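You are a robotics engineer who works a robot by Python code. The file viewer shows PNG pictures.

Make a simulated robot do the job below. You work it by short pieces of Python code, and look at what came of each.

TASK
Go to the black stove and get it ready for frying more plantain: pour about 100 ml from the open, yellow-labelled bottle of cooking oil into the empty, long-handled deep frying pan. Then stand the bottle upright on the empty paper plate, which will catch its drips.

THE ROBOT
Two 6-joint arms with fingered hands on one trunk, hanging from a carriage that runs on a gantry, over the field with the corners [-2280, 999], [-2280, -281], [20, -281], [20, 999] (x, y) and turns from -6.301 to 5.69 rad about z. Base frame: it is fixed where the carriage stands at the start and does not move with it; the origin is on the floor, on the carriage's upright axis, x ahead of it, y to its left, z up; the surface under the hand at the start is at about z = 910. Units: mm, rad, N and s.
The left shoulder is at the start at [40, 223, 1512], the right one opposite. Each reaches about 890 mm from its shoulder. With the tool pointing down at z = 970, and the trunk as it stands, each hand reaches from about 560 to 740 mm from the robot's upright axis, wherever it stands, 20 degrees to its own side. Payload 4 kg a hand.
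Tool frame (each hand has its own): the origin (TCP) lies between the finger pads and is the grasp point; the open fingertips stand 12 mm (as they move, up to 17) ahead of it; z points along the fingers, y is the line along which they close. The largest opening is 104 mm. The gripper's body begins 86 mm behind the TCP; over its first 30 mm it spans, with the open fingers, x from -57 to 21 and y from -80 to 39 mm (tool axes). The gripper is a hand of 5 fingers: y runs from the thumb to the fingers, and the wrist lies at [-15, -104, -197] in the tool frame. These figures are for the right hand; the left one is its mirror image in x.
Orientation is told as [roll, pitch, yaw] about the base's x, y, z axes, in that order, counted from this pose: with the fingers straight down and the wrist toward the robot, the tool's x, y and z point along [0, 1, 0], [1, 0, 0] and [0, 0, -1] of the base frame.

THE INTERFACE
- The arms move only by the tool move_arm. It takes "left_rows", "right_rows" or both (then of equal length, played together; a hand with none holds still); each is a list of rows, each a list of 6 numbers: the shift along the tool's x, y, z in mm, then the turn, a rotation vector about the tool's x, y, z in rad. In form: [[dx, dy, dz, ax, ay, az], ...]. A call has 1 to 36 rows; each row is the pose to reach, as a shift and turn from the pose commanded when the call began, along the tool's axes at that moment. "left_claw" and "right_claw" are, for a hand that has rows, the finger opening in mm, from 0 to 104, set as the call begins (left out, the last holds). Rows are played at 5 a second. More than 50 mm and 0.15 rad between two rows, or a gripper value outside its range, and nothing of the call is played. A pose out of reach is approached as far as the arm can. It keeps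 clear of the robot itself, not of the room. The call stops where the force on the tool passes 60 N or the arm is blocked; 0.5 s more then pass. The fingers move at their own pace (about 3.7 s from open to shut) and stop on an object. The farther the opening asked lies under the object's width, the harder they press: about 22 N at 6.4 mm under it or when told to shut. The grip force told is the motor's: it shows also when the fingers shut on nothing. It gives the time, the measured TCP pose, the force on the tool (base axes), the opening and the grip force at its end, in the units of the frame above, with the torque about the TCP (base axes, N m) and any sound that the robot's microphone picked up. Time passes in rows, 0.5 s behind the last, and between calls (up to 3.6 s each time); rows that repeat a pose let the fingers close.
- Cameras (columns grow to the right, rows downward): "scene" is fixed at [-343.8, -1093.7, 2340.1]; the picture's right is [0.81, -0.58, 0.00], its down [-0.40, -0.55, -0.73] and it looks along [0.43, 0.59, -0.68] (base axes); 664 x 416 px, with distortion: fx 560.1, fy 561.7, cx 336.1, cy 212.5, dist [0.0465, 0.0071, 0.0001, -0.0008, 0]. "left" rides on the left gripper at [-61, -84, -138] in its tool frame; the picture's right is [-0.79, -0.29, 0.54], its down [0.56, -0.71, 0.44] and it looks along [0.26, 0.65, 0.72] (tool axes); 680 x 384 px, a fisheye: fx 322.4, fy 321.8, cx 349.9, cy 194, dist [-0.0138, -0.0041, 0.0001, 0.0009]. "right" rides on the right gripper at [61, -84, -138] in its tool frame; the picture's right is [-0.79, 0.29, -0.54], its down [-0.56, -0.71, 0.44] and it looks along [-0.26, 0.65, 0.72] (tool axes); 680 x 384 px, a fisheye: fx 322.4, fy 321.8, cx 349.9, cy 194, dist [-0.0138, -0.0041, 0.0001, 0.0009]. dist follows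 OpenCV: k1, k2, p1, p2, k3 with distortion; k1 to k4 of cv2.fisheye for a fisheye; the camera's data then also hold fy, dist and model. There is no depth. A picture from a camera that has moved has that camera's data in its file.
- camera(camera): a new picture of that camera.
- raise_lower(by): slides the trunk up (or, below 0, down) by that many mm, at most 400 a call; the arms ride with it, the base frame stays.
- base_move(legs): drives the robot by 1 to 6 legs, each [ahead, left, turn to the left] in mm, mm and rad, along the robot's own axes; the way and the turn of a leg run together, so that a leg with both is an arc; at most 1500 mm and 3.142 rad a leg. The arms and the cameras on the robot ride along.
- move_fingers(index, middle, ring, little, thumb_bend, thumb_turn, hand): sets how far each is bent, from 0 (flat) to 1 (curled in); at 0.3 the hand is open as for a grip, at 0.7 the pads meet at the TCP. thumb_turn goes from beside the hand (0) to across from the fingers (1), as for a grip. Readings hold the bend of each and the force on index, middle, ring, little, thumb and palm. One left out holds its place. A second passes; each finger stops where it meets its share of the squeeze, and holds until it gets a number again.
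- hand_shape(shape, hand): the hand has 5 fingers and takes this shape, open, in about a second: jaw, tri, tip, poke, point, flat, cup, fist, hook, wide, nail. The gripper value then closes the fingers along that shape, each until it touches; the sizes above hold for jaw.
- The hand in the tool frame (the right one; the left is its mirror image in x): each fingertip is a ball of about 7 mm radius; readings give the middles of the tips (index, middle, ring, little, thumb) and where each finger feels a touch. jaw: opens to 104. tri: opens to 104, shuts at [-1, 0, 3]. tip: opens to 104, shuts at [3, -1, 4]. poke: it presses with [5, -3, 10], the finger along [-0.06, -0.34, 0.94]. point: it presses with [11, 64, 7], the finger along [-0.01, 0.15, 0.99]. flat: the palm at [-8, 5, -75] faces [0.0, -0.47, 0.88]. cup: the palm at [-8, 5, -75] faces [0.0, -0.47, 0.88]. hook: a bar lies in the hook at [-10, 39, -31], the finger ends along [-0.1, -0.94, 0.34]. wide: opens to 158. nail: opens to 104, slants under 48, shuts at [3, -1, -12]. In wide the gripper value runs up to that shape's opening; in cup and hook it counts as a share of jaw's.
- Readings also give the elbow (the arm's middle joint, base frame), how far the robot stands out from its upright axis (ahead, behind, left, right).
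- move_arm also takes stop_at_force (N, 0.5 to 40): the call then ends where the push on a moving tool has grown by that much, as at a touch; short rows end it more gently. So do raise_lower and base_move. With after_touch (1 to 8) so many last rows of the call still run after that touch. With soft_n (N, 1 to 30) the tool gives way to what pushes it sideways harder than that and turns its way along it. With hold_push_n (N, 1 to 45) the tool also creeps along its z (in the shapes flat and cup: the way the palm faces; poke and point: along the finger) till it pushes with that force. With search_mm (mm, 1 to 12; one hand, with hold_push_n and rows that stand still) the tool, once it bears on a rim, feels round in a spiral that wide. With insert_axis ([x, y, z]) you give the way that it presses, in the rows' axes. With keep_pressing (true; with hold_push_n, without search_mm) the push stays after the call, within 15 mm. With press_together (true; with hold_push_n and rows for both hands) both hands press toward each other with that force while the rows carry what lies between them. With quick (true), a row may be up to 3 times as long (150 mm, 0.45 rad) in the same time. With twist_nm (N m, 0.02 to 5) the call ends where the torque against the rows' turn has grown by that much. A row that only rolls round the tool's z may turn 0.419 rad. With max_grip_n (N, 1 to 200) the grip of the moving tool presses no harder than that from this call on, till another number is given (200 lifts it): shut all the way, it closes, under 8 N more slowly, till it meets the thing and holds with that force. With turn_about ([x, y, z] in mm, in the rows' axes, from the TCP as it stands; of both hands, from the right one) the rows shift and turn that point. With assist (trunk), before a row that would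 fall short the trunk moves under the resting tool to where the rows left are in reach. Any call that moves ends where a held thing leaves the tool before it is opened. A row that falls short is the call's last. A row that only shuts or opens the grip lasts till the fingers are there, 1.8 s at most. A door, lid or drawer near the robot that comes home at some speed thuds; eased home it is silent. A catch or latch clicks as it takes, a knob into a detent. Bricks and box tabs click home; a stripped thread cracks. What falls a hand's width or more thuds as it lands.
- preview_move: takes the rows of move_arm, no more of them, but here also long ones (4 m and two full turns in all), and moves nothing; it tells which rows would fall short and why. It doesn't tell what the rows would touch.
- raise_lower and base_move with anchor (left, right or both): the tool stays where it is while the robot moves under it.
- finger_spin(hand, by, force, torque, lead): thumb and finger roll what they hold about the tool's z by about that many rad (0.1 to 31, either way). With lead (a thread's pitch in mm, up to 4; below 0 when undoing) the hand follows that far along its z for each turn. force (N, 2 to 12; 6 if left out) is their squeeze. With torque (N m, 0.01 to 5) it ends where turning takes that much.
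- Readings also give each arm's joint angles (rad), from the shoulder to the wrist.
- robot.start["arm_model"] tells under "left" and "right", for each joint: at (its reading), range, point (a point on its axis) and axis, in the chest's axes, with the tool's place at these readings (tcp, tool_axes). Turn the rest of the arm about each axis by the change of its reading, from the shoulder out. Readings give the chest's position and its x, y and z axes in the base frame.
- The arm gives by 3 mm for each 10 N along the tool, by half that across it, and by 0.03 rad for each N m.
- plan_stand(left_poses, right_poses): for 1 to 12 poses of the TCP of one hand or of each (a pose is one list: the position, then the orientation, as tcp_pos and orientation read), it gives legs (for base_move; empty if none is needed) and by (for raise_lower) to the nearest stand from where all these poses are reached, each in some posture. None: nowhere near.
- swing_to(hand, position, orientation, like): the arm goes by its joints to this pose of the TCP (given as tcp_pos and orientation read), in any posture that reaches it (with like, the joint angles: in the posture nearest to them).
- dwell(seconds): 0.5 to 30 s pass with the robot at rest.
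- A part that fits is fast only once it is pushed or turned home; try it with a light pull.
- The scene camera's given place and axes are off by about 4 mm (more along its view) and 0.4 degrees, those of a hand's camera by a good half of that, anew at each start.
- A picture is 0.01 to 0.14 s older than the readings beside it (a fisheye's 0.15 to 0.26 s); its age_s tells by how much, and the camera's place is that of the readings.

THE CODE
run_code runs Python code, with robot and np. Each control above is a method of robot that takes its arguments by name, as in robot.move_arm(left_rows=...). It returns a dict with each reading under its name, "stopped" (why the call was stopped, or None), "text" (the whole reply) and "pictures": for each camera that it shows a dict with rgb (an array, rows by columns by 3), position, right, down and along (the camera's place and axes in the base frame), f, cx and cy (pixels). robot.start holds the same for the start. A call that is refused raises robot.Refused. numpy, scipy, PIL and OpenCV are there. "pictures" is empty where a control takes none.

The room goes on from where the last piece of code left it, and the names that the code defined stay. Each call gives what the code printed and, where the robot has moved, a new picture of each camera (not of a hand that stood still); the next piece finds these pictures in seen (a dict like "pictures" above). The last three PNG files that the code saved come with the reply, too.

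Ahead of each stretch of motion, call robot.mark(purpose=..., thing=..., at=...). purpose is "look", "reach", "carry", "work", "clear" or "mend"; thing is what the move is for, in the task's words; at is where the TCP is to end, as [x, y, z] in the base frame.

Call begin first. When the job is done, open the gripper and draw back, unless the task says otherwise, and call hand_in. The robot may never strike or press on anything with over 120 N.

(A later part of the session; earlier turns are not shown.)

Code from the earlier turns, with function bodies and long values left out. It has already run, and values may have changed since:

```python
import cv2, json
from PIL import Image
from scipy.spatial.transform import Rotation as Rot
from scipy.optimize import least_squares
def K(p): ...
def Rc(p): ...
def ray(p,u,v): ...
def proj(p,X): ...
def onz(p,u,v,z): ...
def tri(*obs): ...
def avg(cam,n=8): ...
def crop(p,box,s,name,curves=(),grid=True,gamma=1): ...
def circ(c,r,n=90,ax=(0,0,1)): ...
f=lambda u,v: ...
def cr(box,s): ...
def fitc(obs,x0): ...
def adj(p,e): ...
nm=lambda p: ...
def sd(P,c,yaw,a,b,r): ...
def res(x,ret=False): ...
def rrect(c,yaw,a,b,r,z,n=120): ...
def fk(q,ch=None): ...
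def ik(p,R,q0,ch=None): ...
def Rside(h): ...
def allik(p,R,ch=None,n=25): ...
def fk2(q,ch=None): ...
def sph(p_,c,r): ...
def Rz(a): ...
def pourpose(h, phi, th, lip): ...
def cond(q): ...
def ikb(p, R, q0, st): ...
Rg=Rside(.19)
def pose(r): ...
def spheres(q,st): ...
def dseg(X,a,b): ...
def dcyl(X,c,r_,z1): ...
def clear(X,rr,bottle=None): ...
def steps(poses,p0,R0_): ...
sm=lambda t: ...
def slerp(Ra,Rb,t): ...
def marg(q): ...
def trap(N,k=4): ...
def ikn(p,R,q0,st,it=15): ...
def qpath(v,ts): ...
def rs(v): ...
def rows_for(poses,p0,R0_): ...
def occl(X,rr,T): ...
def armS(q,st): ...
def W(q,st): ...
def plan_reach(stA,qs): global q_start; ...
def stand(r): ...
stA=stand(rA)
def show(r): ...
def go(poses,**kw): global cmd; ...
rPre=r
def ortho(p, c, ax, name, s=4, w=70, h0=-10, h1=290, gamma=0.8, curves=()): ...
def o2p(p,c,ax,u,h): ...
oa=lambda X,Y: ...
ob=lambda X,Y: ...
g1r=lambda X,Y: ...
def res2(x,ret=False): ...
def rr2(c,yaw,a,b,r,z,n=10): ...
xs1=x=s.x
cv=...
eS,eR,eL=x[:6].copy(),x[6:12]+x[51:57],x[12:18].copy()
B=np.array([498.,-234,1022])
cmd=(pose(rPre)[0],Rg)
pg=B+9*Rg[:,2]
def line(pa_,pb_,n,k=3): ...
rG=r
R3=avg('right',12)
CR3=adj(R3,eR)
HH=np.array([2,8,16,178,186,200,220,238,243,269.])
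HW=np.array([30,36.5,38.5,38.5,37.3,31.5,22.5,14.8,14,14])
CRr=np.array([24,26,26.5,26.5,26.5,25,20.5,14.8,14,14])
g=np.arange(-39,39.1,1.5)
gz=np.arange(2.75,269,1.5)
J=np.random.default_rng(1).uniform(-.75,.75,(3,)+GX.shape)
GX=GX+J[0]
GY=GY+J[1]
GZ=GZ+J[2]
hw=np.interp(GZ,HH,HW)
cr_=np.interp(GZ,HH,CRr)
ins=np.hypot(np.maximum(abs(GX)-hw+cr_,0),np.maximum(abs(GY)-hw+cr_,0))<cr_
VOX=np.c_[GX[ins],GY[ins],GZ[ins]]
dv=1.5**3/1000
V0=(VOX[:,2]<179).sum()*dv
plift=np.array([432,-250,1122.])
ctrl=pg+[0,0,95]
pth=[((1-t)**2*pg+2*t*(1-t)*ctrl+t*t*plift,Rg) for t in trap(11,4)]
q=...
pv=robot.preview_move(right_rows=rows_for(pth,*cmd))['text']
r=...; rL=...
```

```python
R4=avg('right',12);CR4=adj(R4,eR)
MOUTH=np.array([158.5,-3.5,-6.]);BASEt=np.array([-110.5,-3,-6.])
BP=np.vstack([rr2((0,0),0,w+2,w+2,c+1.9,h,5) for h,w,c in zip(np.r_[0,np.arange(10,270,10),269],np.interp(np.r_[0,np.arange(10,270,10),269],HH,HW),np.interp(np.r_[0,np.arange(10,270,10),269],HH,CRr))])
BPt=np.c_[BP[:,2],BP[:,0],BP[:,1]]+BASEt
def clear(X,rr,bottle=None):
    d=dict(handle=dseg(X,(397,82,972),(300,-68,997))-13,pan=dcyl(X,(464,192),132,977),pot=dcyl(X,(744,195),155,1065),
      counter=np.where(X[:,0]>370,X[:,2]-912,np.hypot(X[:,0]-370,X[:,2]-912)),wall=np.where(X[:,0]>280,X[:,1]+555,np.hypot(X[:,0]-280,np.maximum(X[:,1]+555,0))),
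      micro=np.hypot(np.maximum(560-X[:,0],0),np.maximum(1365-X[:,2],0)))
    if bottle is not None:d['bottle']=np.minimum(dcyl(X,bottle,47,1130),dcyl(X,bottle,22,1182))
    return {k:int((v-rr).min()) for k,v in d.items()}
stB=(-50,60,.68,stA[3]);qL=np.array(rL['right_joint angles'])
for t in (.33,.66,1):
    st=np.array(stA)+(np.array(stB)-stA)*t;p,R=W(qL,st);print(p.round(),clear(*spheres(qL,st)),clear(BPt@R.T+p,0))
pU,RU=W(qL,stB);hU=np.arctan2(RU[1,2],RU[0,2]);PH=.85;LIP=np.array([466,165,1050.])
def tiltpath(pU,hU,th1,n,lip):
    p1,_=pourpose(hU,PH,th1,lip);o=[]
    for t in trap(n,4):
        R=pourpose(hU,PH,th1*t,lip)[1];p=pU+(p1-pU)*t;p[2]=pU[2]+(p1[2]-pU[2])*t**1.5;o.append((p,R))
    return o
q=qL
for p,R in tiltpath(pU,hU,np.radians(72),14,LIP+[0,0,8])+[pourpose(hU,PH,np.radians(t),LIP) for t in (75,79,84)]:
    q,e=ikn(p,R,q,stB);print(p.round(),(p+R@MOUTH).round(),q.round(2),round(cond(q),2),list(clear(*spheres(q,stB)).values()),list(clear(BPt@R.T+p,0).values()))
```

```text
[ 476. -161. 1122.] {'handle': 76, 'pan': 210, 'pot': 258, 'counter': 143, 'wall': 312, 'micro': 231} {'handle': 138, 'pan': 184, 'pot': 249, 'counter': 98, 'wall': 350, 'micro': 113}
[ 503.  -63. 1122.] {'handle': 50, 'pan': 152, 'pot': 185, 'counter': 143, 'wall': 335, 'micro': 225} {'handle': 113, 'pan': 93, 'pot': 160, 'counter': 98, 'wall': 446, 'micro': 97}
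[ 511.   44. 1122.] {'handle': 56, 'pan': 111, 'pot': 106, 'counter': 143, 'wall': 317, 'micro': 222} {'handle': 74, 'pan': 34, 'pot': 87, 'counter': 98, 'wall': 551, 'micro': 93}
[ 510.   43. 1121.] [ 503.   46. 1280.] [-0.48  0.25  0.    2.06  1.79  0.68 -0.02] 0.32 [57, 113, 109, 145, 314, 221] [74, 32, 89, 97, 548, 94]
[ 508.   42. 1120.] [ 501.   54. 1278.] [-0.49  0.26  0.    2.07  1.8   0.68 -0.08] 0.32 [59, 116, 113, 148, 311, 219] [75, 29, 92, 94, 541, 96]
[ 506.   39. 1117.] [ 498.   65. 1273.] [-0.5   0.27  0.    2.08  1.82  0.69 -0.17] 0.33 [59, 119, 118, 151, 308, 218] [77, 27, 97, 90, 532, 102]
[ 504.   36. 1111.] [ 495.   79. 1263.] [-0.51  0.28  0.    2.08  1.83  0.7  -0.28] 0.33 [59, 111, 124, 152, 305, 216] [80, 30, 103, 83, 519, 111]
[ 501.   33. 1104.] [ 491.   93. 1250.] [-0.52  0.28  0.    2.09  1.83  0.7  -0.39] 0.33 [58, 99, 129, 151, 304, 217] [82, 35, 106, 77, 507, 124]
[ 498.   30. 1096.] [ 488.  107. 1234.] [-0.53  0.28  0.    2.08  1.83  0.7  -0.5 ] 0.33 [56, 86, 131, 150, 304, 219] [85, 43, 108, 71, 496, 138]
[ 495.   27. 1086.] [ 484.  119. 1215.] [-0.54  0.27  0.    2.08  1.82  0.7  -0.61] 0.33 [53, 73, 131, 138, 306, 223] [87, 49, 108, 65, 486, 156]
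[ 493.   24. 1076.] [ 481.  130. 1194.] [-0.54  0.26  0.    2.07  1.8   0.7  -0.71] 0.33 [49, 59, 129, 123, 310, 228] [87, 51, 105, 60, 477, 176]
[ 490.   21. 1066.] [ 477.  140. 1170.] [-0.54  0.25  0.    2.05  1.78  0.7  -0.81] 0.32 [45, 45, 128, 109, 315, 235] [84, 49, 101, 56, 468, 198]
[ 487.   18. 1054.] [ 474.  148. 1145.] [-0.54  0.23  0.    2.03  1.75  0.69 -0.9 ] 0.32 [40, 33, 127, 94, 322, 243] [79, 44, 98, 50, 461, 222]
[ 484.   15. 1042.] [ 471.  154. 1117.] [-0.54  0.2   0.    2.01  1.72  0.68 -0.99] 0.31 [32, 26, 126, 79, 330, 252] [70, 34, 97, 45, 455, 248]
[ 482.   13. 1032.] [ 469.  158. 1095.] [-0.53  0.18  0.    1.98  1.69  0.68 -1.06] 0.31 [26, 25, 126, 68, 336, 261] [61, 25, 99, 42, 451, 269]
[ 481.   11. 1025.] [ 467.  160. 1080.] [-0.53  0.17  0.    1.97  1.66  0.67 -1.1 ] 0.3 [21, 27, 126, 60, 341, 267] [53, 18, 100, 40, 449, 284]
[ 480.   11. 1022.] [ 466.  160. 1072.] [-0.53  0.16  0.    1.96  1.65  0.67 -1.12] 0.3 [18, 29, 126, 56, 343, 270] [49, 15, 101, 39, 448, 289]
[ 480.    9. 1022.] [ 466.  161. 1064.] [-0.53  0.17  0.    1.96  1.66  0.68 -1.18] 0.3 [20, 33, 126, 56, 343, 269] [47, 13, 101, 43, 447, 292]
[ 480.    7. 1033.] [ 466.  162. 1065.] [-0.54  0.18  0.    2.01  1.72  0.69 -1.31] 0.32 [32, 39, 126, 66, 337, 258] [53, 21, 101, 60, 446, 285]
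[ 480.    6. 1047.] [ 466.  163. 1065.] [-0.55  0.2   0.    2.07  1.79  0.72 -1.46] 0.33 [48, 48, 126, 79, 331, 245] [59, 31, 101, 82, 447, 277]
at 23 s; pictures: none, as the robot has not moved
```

```python
robot.mark(purpose='carry',thing='yellow-labelled bottle of cooking oil',at=[float(a) for a in pU])
r=robot.base_move(legs=[[-22,0,.58]]);show(r);rB=r;stB=stand(r);print(stB,r['left_tcp_pos'])
```

```text
stopped None t 25.5
  right_tcp_pos [510.4, 45.5, 1122.5]
  right_orientation [1.573, 0.001, -0.8]
  right_wrist_force [0.8, 0.4, -8.7]
  right_torque [0.01, -0.06, -0.03]
  right_gripper_width 82.0
  right_gripper_force 22.1
  right_shape jaw
  right_bend [0.35, 0.45, 0.43, 0.41, 0.39, 0.99]
  right_finger forces [12.8, 5.7, 0.0, 3.5, 21.9, 0.0]
  right_fingertips [[10.1, 48.1, 6.9], [-10.8, 40.0, 3.8], [-30.2, 42.4, -0.2], [-52.4, 43.5, -12.2], [0.0, -44.8, 3.8]]
  right_touch [[9.9, 34.3, -28.6], [-10.4, 34.9, 4.1], None, [-51.0, 34.4, -27.8], [-0.1, -40.5, -2.1]]
  right_joint angles [-0.478, 0.248, 0.0, 2.053, 1.777, 0.672, 0.017]
  right_elbow [74.0, -233.0, 1201.3]
  chest position [-51.2, 62.5, 1511.5]
(np.float64(-50.099245847865475), np.float64(61.46156834767107), np.float64(0.6819721404656486), np.float64(-1.5)) [142.0, 764.5, 1225.3]
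at 25 s; pictures: scene, right, left
```

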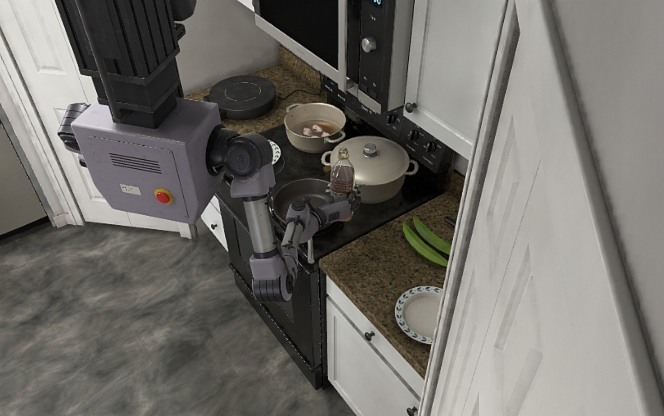

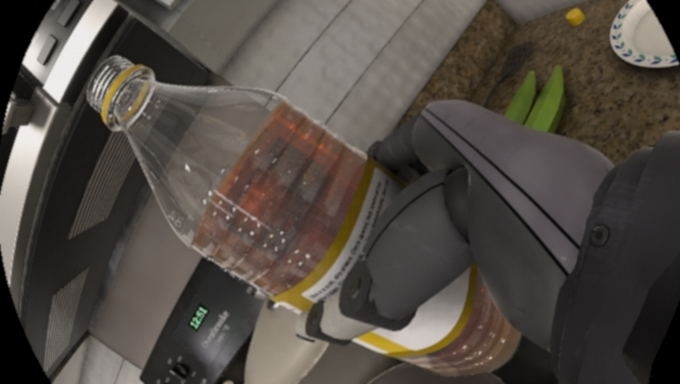

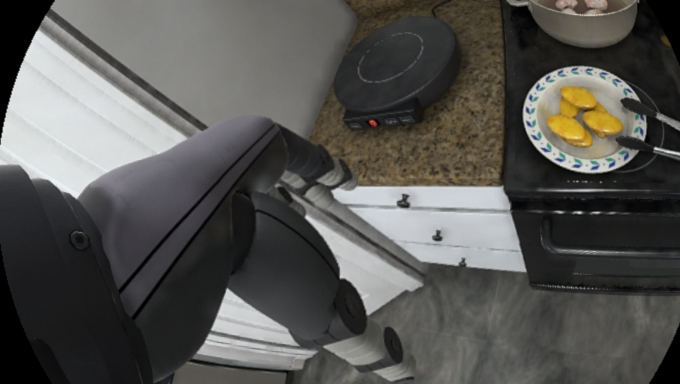

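```python
R5=avg('right',12)
pU=pose(rB)[0]+[1,1,0];hU=.19+.58;cmd=(pU,Rside(hU))
def lipat(th): return np.array([466,168,np.interp(th,[60,68,75,79,85],[1090,1074,1057,1050,1046])])
PP_=lambda th:pourpose(hU,PH,np.radians(th),lipat(th))
pth=tiltpath(pU,hU,np.radians(68),18,lipat(68))
print([clear(BPt@R.T+p,0)['pan'] for p,R in pth],steps(pth,*cmd))
pv=robot.preview_move(right_rows=rows_for(pth+[PP_(t) for t in(72,76,80,85)],*cmd))['text'];print(pv);assert 'every row' in pv
robot.mark(purpose='work',thing='pour cooking oil into the long-handled deep frying pan',at=[float(a) for a in PP_(78)[0]])
r=go(pth+[pth[-1]]*7);show(r);r68=r;print(cmd[0],Rot.from_matrix(pose(r)[1]@cmd[1].T).as_rotvec())
R6=avg('right',8);CR6=adj(R6,eR);S6=avg('scene',8)
def bcurves(p,R): return [(circ(p+R@MOUTH,16,40,R[:,0]),(0,255,0)),(circ(xs1[18:21],xs1[21]),(0,255,0))]
crop(CR6,(0,0,530,384),3,'a.png',bcurves(*pose(r)),gamma=.7)
crop(adj(S6,eS),(250,150,420,300),6,'b.png',bcurves(*pose(r)),gamma=.7)
```

```text
[34, 32, 29, 27, 29, 30, 35, 40, 44, 47, 48, 47, 43, 39, 32, 26, 21, 19] (np.float64(9.319651211876044), 0.07912159275707645)
every row is in reach
right fingertips at the last pose, as now bent (base frame): [[515.0, 18.0, 1078.0], [509.0, -2.0, 1072.0], [509.0, -23.0, 1075.0], [501.0, -46.0, 1082.0], [453.0, 11.0, 1009.0]]
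stopped None t 31.0
  left_mean force [0.06, 0.23, 0.08]
  right_tcp_pos [480.5, 16.4, 1027.1]
  right_orientation [0.549, -0.769, -0.356]
  right_wrist_force [-0.4, -1.2, -8.2]
  right_mean force [0.01, 0.02, -8.74]
  right_torque [0.16, -0.05, 0.0]
  right_gripper_width 81.7
  right_gripper_force 22.4
  right_shape jaw
  right_bend [0.36, 0.45, 0.43, 0.42, 0.39, 0.98]
  right_finger forces [7.2, 4.7, 0.1, 7.9, 25.9, 0.0]
  right_fingertips [[9.6, 47.0, 6.1], [-9.7, 38.9, 4.9], [-30.1, 42.3, -0.6], [-51.8, 41.8, -11.3], [0.7, -45.9, 3.6]]
  right_touch [[10.1, 33.9, -27.4], [-10.2, 33.0, 3.6], None, [-50.9, 31.8, -27.2], [0.4, -42.0, -2.3]]
  right_joint angles [-0.527, 0.162, 0.0, 1.967, 1.655, 0.668, -1.054]
  right_elbow [41.5, -219.4, 1205.6]
  chest position [-51.1, 62.5, 1511.5]
[ 480.289   16.44  1027.299] [ 0.     0.002 -0.002]
at 31 s; pictures: scene, right, a.png, b.png
```

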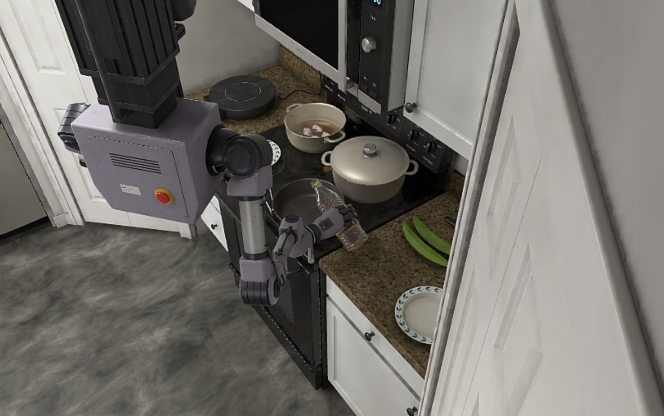

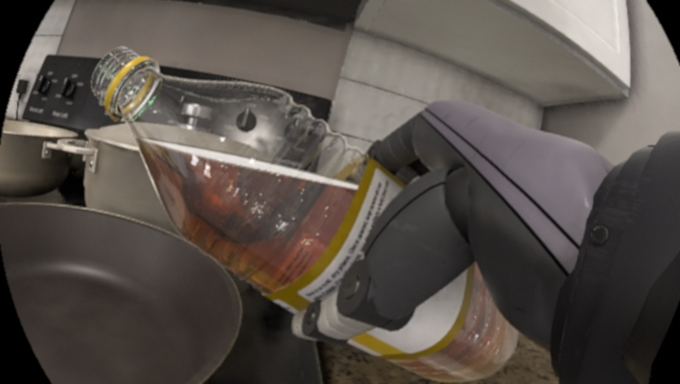

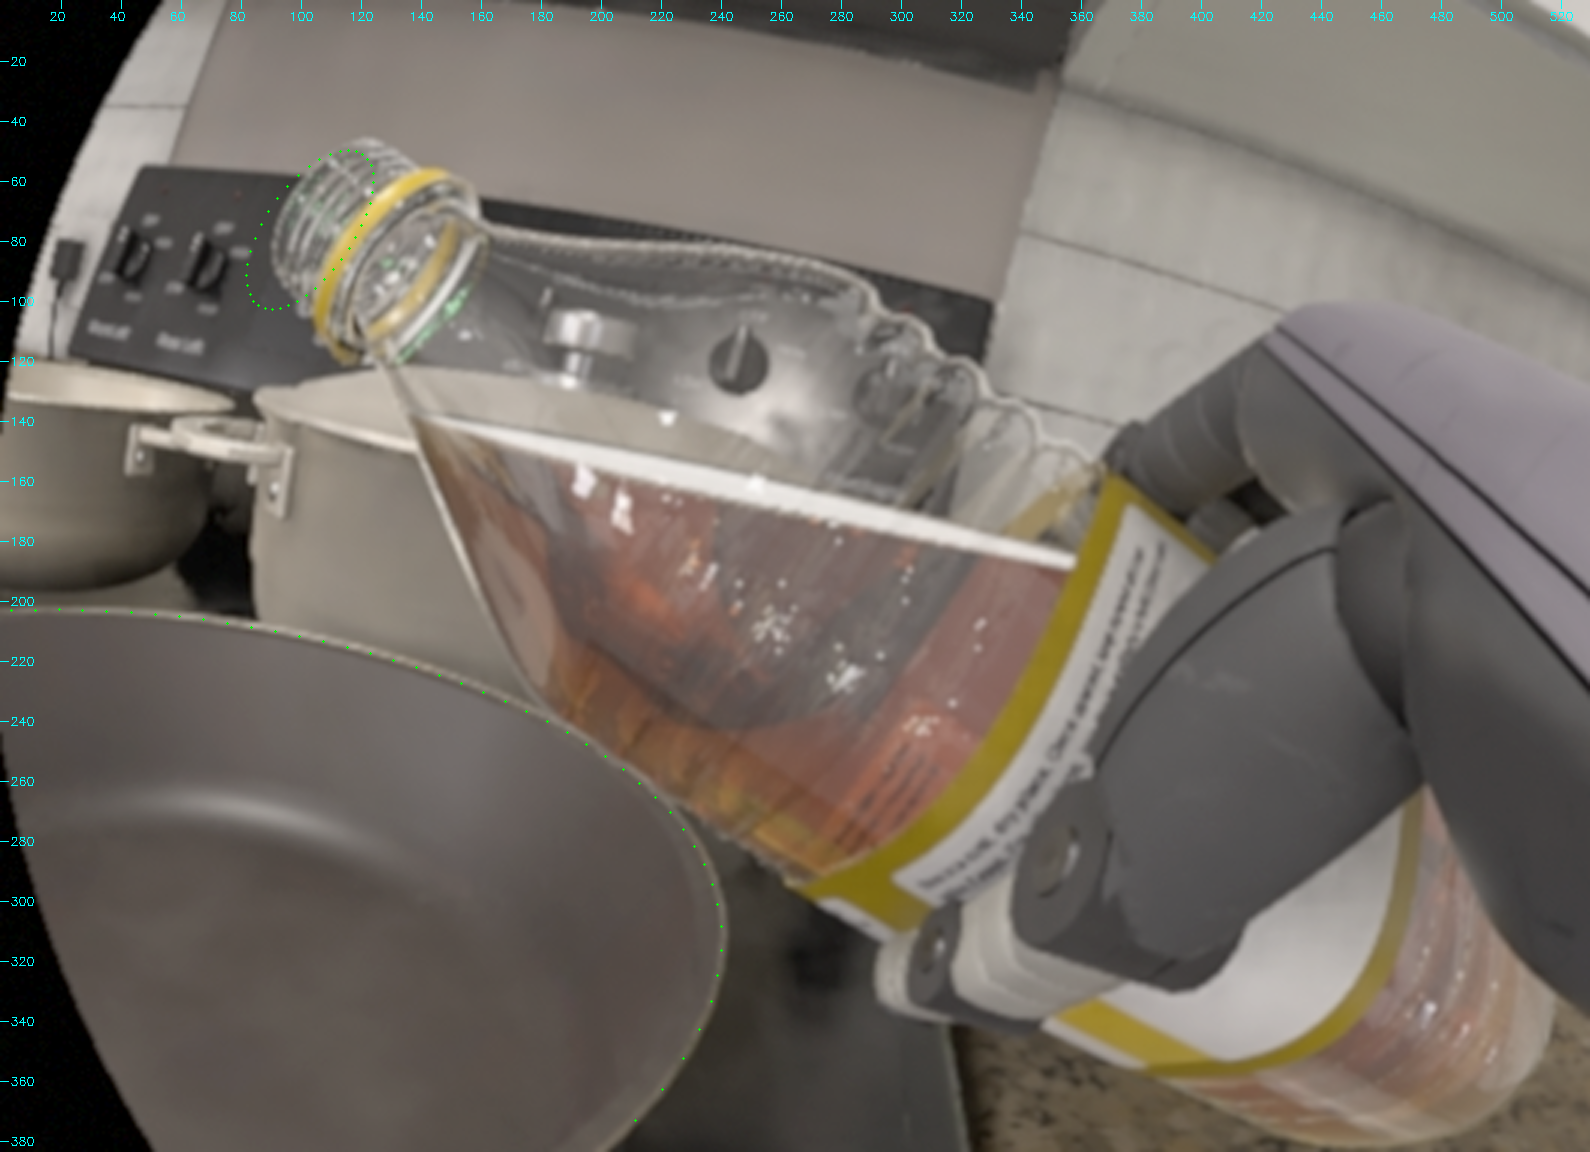

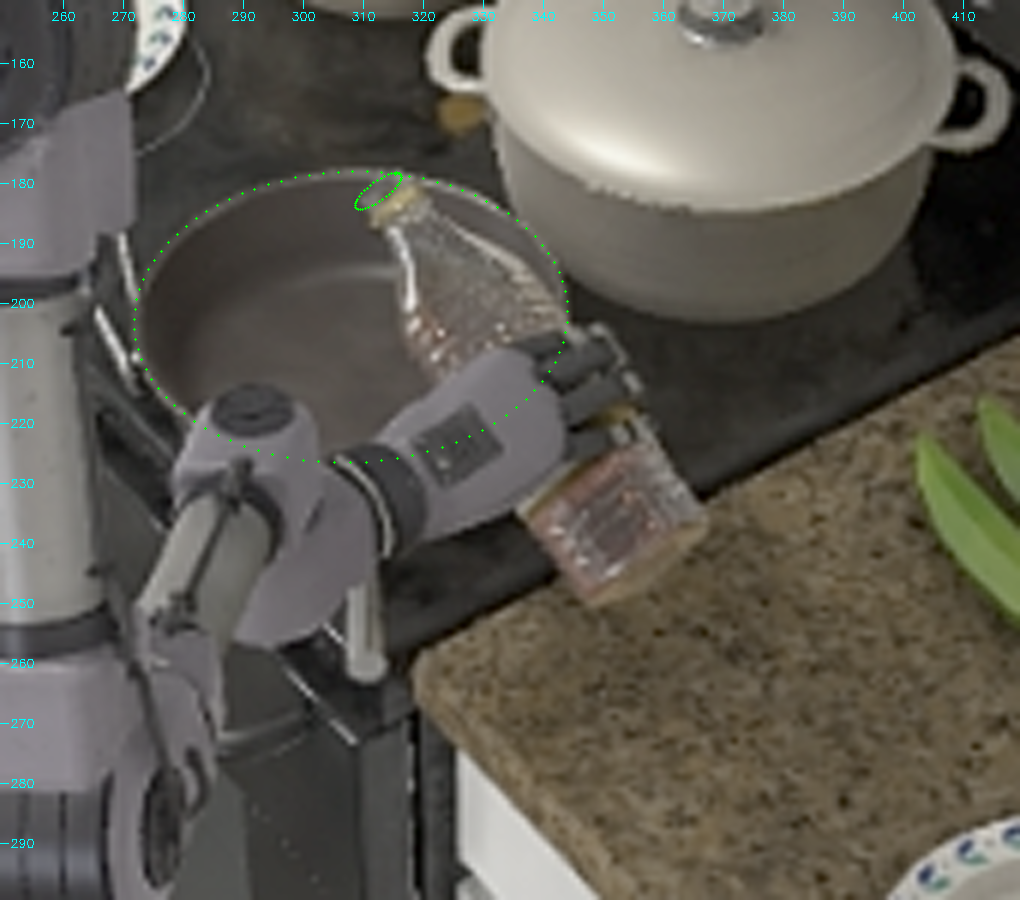

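```python
from scipy.ndimage import map_coordinates, gaussian_filter
def toolcam(p,r):
    P,R=pose(r);q=adj(p,eR);q['position']=R.T@(q['position']-P)
    for k in('right','down','along'):q[k]=R.T@q[k]
    return q
TC=toolcam(R4,rL)
Rbt=np.array([[0,0,1],[1,0,0],[0,1,0.]])  # bottle axes -> tool axes
def b2t(X,e): return (np.atleast_2d(X)-[0,0,110])@Rbt.T@Rot.from_rotvec(e[3:]).as_matrix().T+e[:3]
CUR=dict(lt=rr2((0,0),0,40.3,40.3,28,133),lb=rr2((0,0),0,40.3,40.3,28,54),ring=circ([0,0,253.5],18.5,60),mouth=circ([0,0,269],16,60))
def cdist(a,q):
    d=np.roll(a,-1,0)-a;t=np.clip(((q-a)*d).sum(1)/(d*d).sum(1),0,1);w=q-a-t[:,None]*d;i=np.argmin((w*w).sum(1));return np.hypot(*w[i])*np.sign(d[i,0]*w[i,1]-d[i,1]*w[i,0])
def fitb(O):
    def r_(e):
        o=[e[3]*10]
        for k,L_ in O.items():
            a=proj(TC,b2t(CUR[k],e));o+=[cdist(a,np.array(q)) for q in L_]
        return o
    s=least_squares(r_,[0,-3,-6,0,0,0],x_scale=[1,1,1,.01,.01,.01]);print('fit',s.x[:3],np.degrees(s.x[3:]),'rms',np.std(s.fun).round(2));return s.x
h3=cr((70,40),3);h6=cr((0,0),3)
O3=dict(lt=[(892,345),(868,420),(842,490),(805,570),(760,642),(700,708),(650,748),(605,768)],lb=[(1219,690),(1210,775),(1188,850),(1140,910),(1070,943),(1000,952),(930,942),(860,912)],ring=[(93,228),(104,172),(135,115),(175,78),(210,67)],mouth=[(50,160),(62,112),(100,60),(140,39)])
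O6=dict(lt=[(1108,478),(1085,540),(1058,610),(1020,690),(965,762),(900,828),(840,868),(795,884)],lb=[(1423,800),(1412,900),(1385,990),(1340,1042),(1270,1070),(1200,1077),(1130,1066),(1060,1035)],ring=[(315,320),(328,265),(363,207),(400,178),(435,168)],mouth=[(272,252),(287,203),(325,160),(368,139)])
e3=fitb({k:[h3(*q) for q in v_] for k,v_ in O3.items()});e6=fitb({k:[h6(*q) for q in v_] for k,v_ in O6.items()})
def world(X,e,pr): return b2t(X,e)@pr[1].T+pr[0]
def tilt(e,pr): a=world([[0,0,0],[0,0,1]],e,pr);return np.degrees(np.arccos((a[1]-a[0])[2]))
def level(V,e,pr): return np.sort(world(VOX,e,pr)[:,2])[int(V/dv)]
SURF=np.vstack([rr2((0,0),0,np.interp(h,HH,HW),np.interp(h,HH,HW),np.interp(h,HH,CRr)-.01,h,40) for h in np.arange(135,269,.5)])
def rim(z,e,pr): X=world(SURF,e,pr);return X[abs(X[:,2]-z)<.06]
def out_at(e,pr): return V0-(world(VOX,e,pr)[:,2]<world(circ([0,0,269],14),e,pr)[:,2].min()).sum()*dv
pr=pose(r68);print('tilt',tilt(e3,pose(rG)),tilt(e6,pr),'cam z',CR6['position'][2],[level(V,e6,pr) for V in(V0,V0-100)])
print([(t,round(out_at(e6,PP_(t)))) for t in range(74,84)])
crop(CR6,(80,30,400,260),5,'a.png',[(rim(level(V0,e6,pr),e6,pr),(0,255,0)),(rim(level(V0-100,e6,pr),e6,pr),(0,128,255))]+[(world(c,e6,pr),(255,0,0)) for c in CUR.values()],gamma=.8)
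```

```text
fit [ 0.181 -0.486 -2.276] [0.308 0.896 0.19 ] rms 2.95
fit [ 0.36  -0.61  -1.795] [0.078 2.152 1.589] rms 2.95
tilt 1.0823112534762407 65.36190962237713 cam z 1070.5420532689327 [np.float64(1062.412814328392), np.float64(1051.5941792599044)]
[(74, -71), (75, -57), (76, -40), (77, -21), (78, 0), (79, 25), (80, 54), (81, 88), (82, 125), (83, 166)]
at 31 s; pictures: a.png
```

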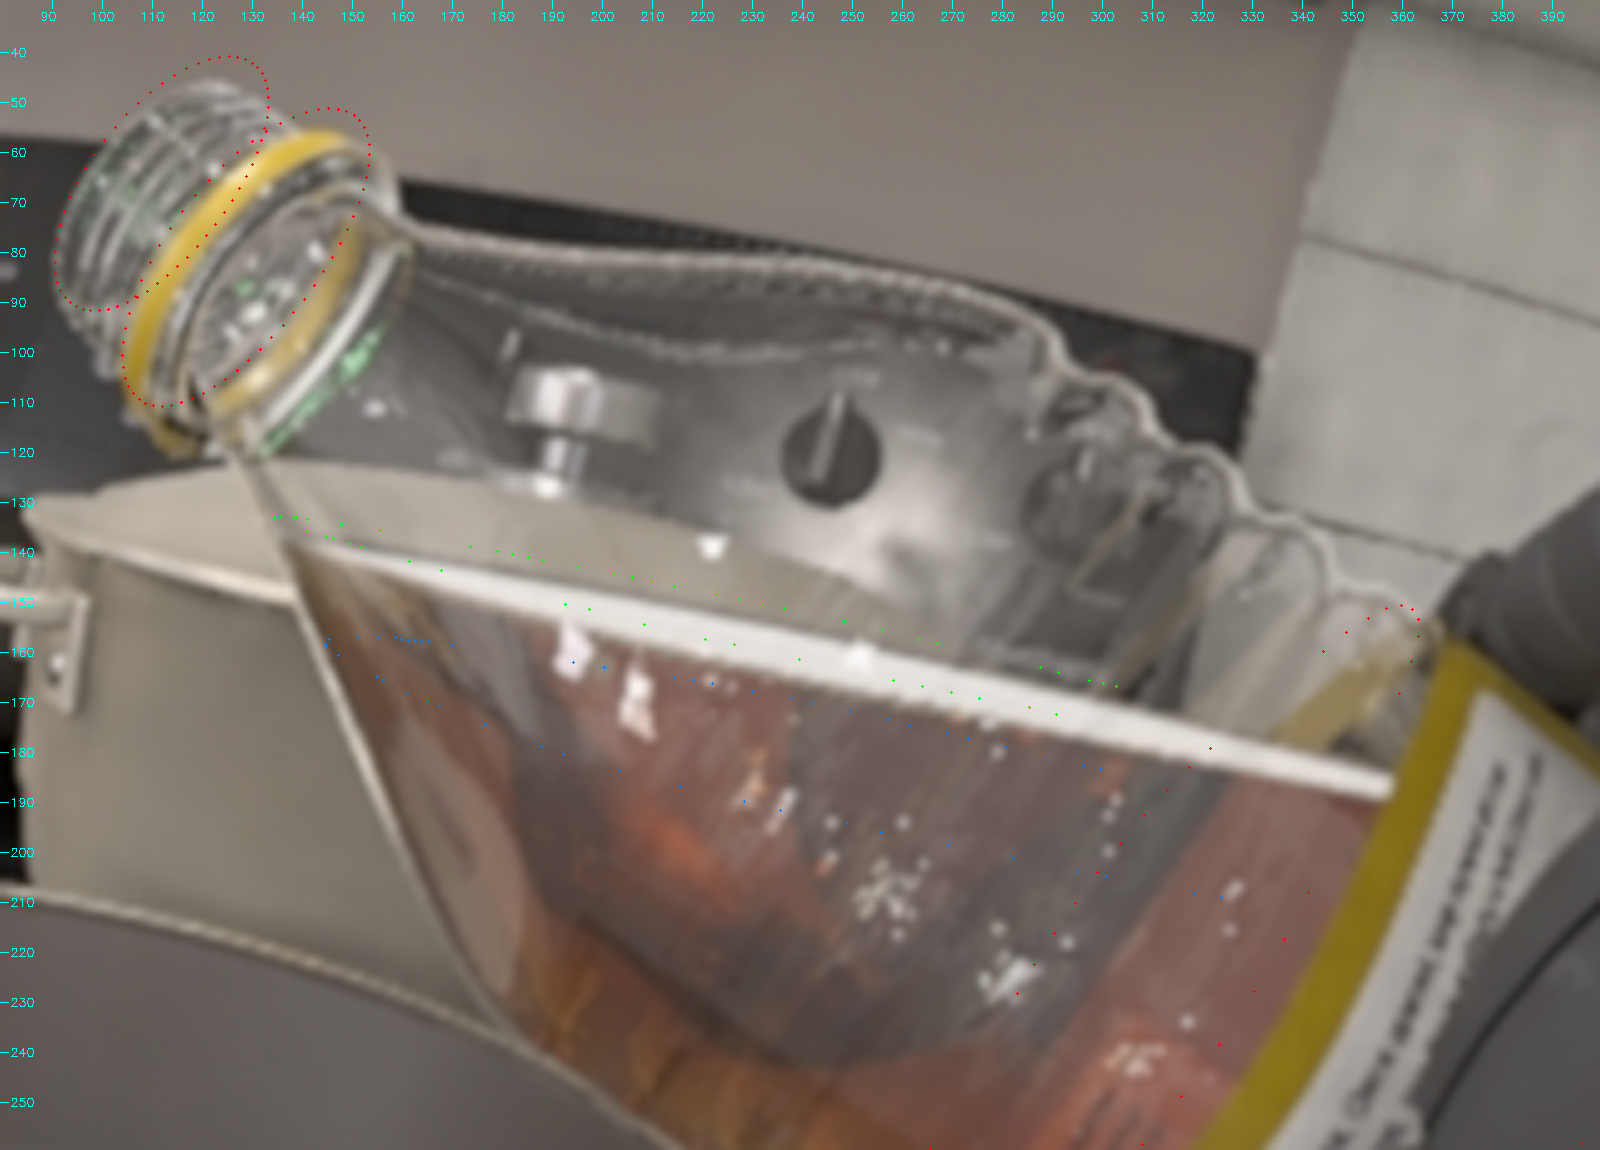

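```python
O3['fl']=[(255,110),(135,265),(110,252),(243,85)];O6['fl']=[(487,240),(345,362),(325,345),(470,186)]
O3['fl']=[(255,112),(137,265),(112,253),(243,85)];O6['fl']=[(480,215),(355,362),(330,348),(467,185)]
def mk(s_):
    return dict(lt=rr2((0,0),0,s_[4],s_[4],s_[5],s_[0]),lb=rr2((0,0),0,s_[4],s_[4],s_[5],s_[1]),ring=circ([0,0,s_[2]],18.5,60),mouth=circ([0,0,269],16,60),fl=circ([0,0,s_[3]],19,60))
def near(k,Xc,e):
    Xt=b2t(Xc,e)
    if k=='fl':return proj(TC,np.r_[Xt,Xt[:1]])
    c=Xt.mean(0);d=(Xt-c)@(TC['position']-c);i=np.argmin(d);Xt=np.roll(Xt,-i,0);d=np.roll(d,-i);return proj(TC,Xt[d>-.25*d.max()])
def odist(a,q):
    d=np.diff(a,axis=0);a=a[:-1];t=np.clip(((q-a)*d).sum(1)/(d*d).sum(1),0,1);w=q-a-t[:,None]*d;i=np.argmin((w*w).sum(1));return (d[i,0]*w[i,1]-d[i,1]*w[i,0])/np.hypot(*d[i])
def rO(O,CUR,e):
    o=[e[3]*10]
    for k,L_ in O.items():
        a=near(k,CUR[k],e);o+=[odist(a,np.array(q)) for q in L_]
    return o
P3={k:[h3(*q) for q in v_] for k,v_ in O3.items()};P6={k:[h6(*q) for q in v_] for k,v_ in O6.items()}
s0=np.array([133,54,253.5,248,40.3,28])
s=least_squares(lambda y:np.r_[rO(P3,mk(y[12:]),y[:6]),rO(P6,mk(y[12:]),y[6:12]),(y[12:]-s0)/[1.5,2,2,2,.7,2]],np.r_[0,-3,-6,0,0,0,0,-3,-6,0,0.02,0.02,s0],x_scale='jac',loss='soft_l1')
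e3,e6=s.x[:6],s.x[6:12];CUR=mk(s.x[12:]);print(s.fun.round(1));print(e3[:3],np.degrees(e3[3:]),e6[:3],np.degrees(e6[3:]),s.x[12:])
print('tilt',tilt(e3,pose(rG)),tilt(e6,pr),[level(V,e6,pr) for V in(V0,V0-100)])
print([(t,round(out_at(e6,PP_(t)))) for t in range(74,84)])
def rim(z,e,pr): X=world(SURF,e,pr);X=X[abs(X[:,2]-z)<.12];X[:,2]=z;return X
crop(CR6,(80,30,400,260),5,'a.png',[(rim(level(V0,e6,pr),e6,pr),(0,255,0)),(rim(level(V0-100,e6,pr),e6,pr),(0,128,255))]+[(world(c,e6,pr),(255,0,0)) for c in CUR.values()],gamma=.8)
```

```text
[ 0.1  0.2  0.7  1.   0.3 -0.2 -1.6 -0.  -0.7  0.6 -0.3  0.   0.1 -0.1  0.4 -1.4 14.4 -0.1  0.4 -0.4 -0.3  0.7  0.4 -0.2 -0.5  0.3 -0.3  0.2  0.
  1.9  0.1  0.5  0.9  1.5  1.2 -1.  -2.2 -0.5 -1.9 -0.2 -0.7  0.7  1.1 -0.   0.1 -2.3 13.5  0.3  0.2 -0.9 -0.2  1.  -0.1 -0.8  0.1  1.1 -0.4  0.6
 -0.4  2.  -0.4 -0.6  0.   0.3  0.5 -1.1]
[ 0.677  0.93  -2.938] [ 0.498  0.002 -0.457] [ 0.818  0.785 -2.463] [0.807 1.3   0.919] [132.445  52.87  253.511 248.662  40.638  25.85 ]
tilt 0.6017600022459692 66.42508824896503 [np.float64(1063.0862537151336), np.float64(1052.5161971351436)]
[(74, -56), (75, -39), (76, -20), (77, 1), (78, 26), (79, 56), (80, 90), (81, 128), (82, 169), (83, 213)]
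at 31 s; pictures: a.png
```

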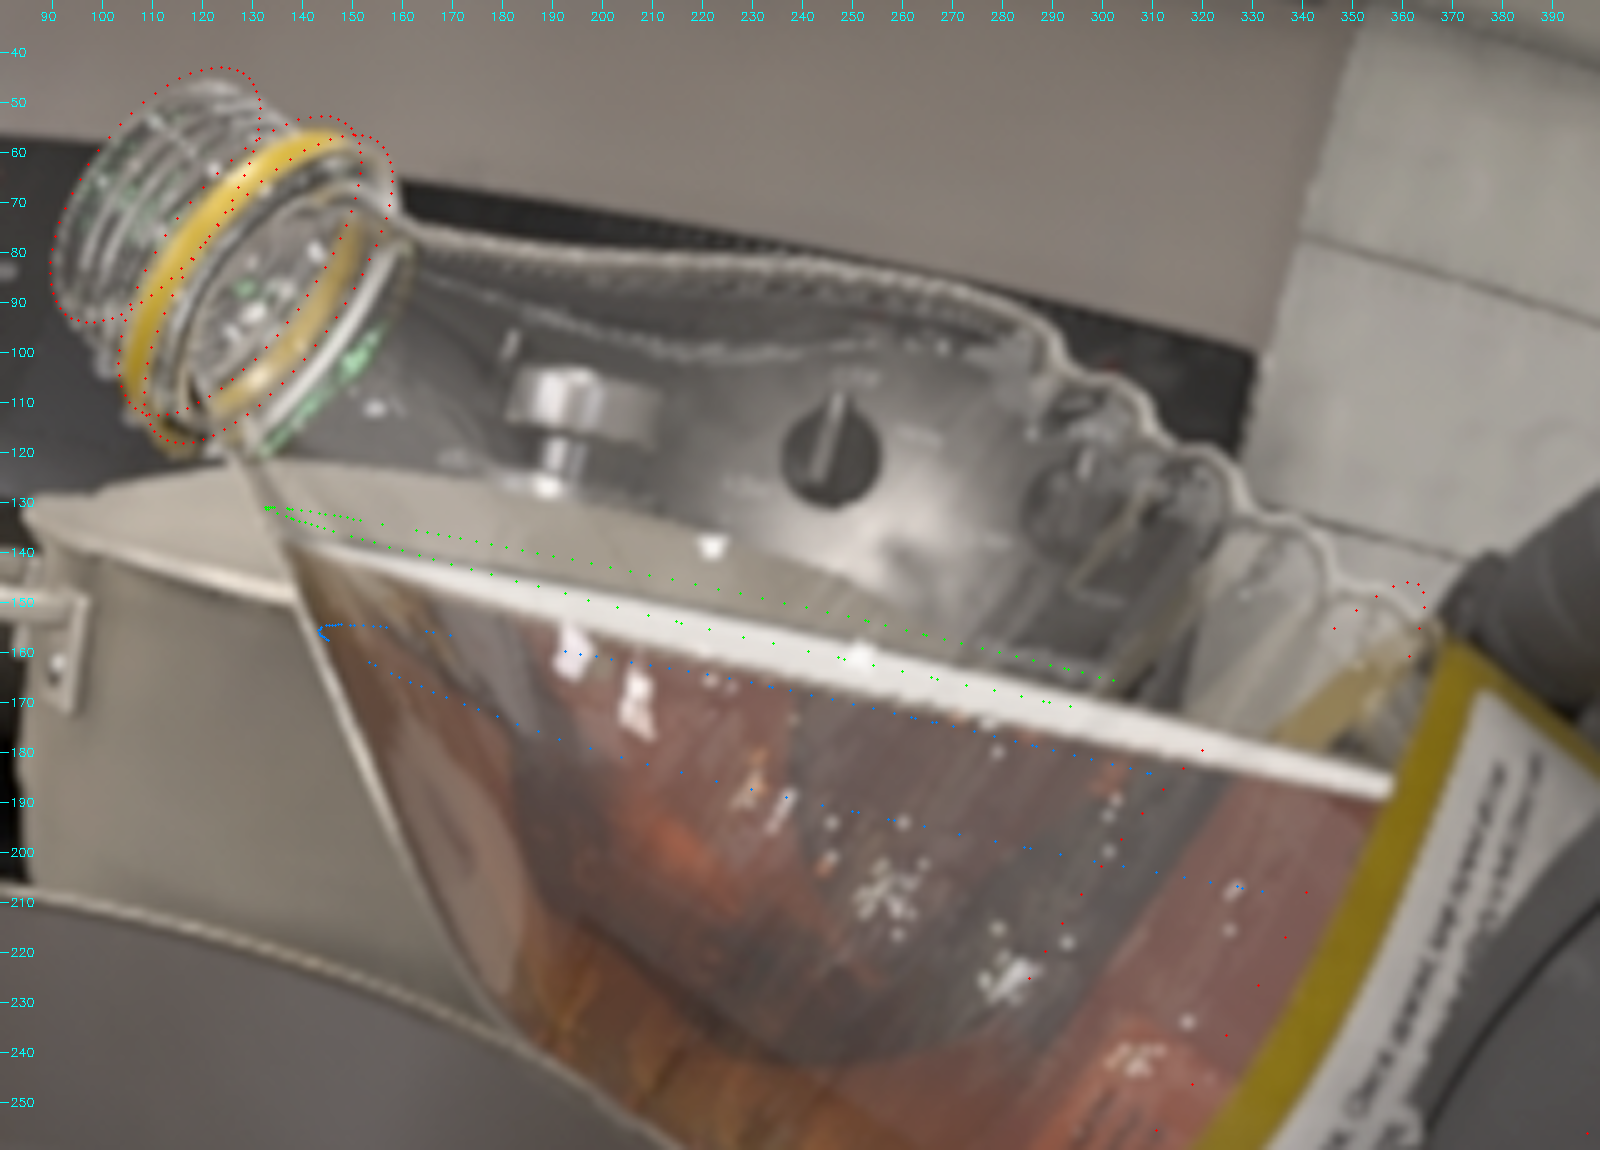

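```python
def lipat(th): return np.array([466,168,np.interp(th,[60,68,75,79,85],[1090,1074,1056,1047,1040])])
W0=8.66;log=[]
def snap(r,th):
    p=r['pictures'].get('right') or robot.camera(camera='right')['pictures']['right']
    log.append(dict(t=r['time_s'],th=th,f=r.get('right_mean force'),r=r,p=p));print(r['time_s'],th,r['stopped'],r.get('right_mean force'),r['right_wrist_force'],r['right_torque'],[l for l in r['text'].split('\n') if 'sound' in l or 'hear' in l])
r=go([PP_(t) for t in (69,71,73,75,76.8,78.2,79.3,80.2,80.8,81)]);snap(r,81)
back=False
for i in range(3):
    r=robot.dwell(seconds=.9);snap(r,81)
    if W0+r['right_mean force'][2]>.92: back=True;break
if back:
    r=go([PP_(t) for t in (79,75,71,68)]);snap(r,68)
Image.fromarray(np.hstack([cv2.resize(l['p']['rgb'][30:384,20:250],None,fx=2,fy=2,interpolation=cv2.INTER_CUBIC) for l in log])).save('a.png')
```

```text
33.5 81 None None [0.1, -0.2, -9.0] [0.12, -0.05, -0.01] []
34.5 81 None [0.07, -0.11, -8.85] [-0.2, 0.9, -8.2] [0.1, -0.07, 0.0] []
35.4 81 None [-0.04, -0.3, -8.62] [-0.7, 0.2, -8.0] [0.13, -0.08, -0.02] []
36.3 81 None [0.59, -0.36, -8.49] [0.6, 0.4, -9.4] [0.07, -0.05, -0.03] []
at 36 s; pictures: scene, right, a.png
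```

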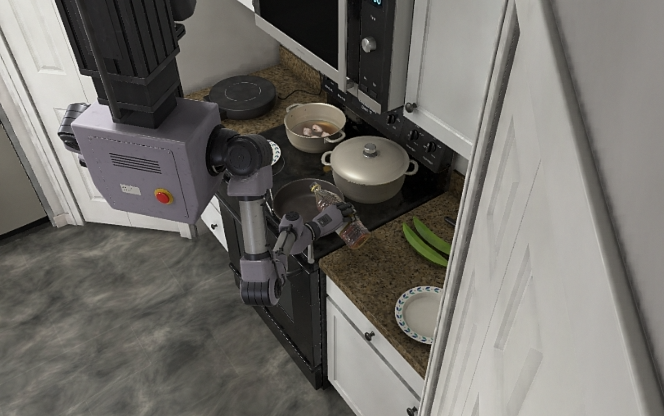

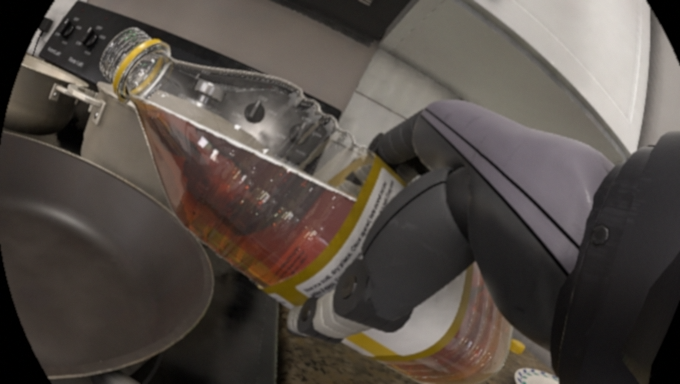

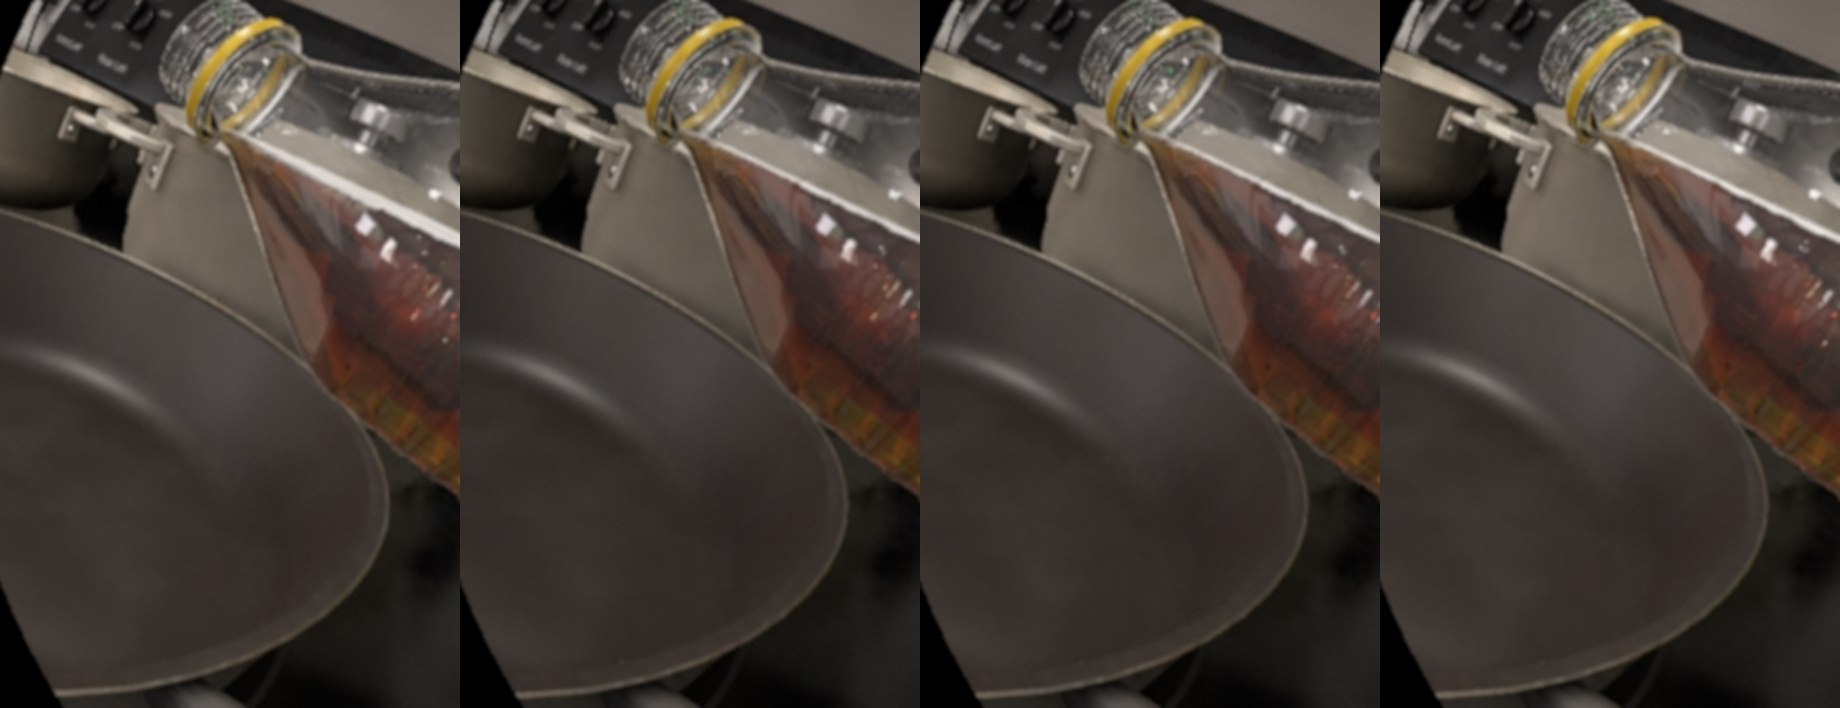

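```python
for l in log:
    r=l['r'];print(r['right_tcp_pos'],np.degrees(Rot.from_matrix(pose(r)[1]@cmd[1].T).as_rotvec()),r['right_finger forces'],r['right_bend'],r['right_gripper_width'],r['right_touch'])
r81=r;R7=avg('right',8);CR7=adj(R7,eR);S7=avg('scene',8)
crop(CR7,(0,0,530,384),3,'a.png',bcurves(*pose(r)),gamma=.7)
crop(adj(S7,eS),(260,160,390,270),9,'b.png',bcurves(*pose(r)),gamma=.7)
def ringc(p):
    im=p['rgb'][:140,60:220].astype(float);m=np.clip((im[...,0]+im[...,1])/2-im[...,2]-50,0,30);Y,X=np.mgrid[:140,60:220];return np.array([(m*X).sum(),(m*Y).sum()])/m.sum()
print([ringc(p) for p in [R3,R4,R5,R6]+[l['p'] for l in log]+[seen['right'],R7]])
```

```text
[479.8, 9.5, 1031.3] [ 0.293  0.025 -0.197] [5.6, 6.7, 2.3, 4.7, 25.6, 0.0] [0.43, 0.46, 0.46, 0.44, 0.41, 0.96] 75.0 [[10.0, 36.1, 4.5], [-9.8, 34.3, 3.6], [-28.7, 32.7, 0.3], [-49.6, 29.9, -25.9], [4.3, -41.7, -0.3]]
[479.8, 9.6, 1031.3] [ 0.293  0.025 -0.197] [5.7, 6.9, 2.1, 4.4, 25.6, 0.0] [0.43, 0.46, 0.46, 0.44, 0.41, 0.96] 75.0 [[10.6, 36.0, 3.2], [-10.3, 34.7, 3.9], [-30.1, 33.2, 0.9], [-50.1, 30.4, -25.9], [4.0, -41.0, -0.2]]
[479.7, 9.6, 1031.2] [ 0.293  0.025 -0.197] [5.7, 6.9, 2.3, 4.2, 25.4, 0.0] [0.43, 0.46, 0.46, 0.44, 0.41, 0.96] 75.0 [[10.1, 35.8, 3.8], [-10.4, 35.3, 4.0], [-28.3, 32.9, -0.3], [-50.6, 29.2, -26.0], [4.3, -40.4, 0.3]]
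[479.7, 9.6, 1031.3] [ 0.293  0.025 -0.197] [5.8, 7.1, 2.4, 3.5, 25.0, 0.0] [0.43, 0.45, 0.46, 0.44, 0.41, 0.96] 75.0 [[9.5, 36.4, 3.4], [-10.7, 33.5, 4.3], [-28.9, 32.8, 0.4], [-49.9, 30.4, -25.3], [4.2, -40.8, -0.3]]
[array([115.187,  86.013]), array([116.387,  85.348]), array([116.386,  92.865]), array([124.066,  79.819]), array([134.285,  61.477]), array([133.64 ,  60.775]), array([133.843,  60.945]), array([133.905,  60.946]), array([134.101,  61.317]), array([134.122,  61.348])]
at 36 s; pictures: a.png, b.png
```

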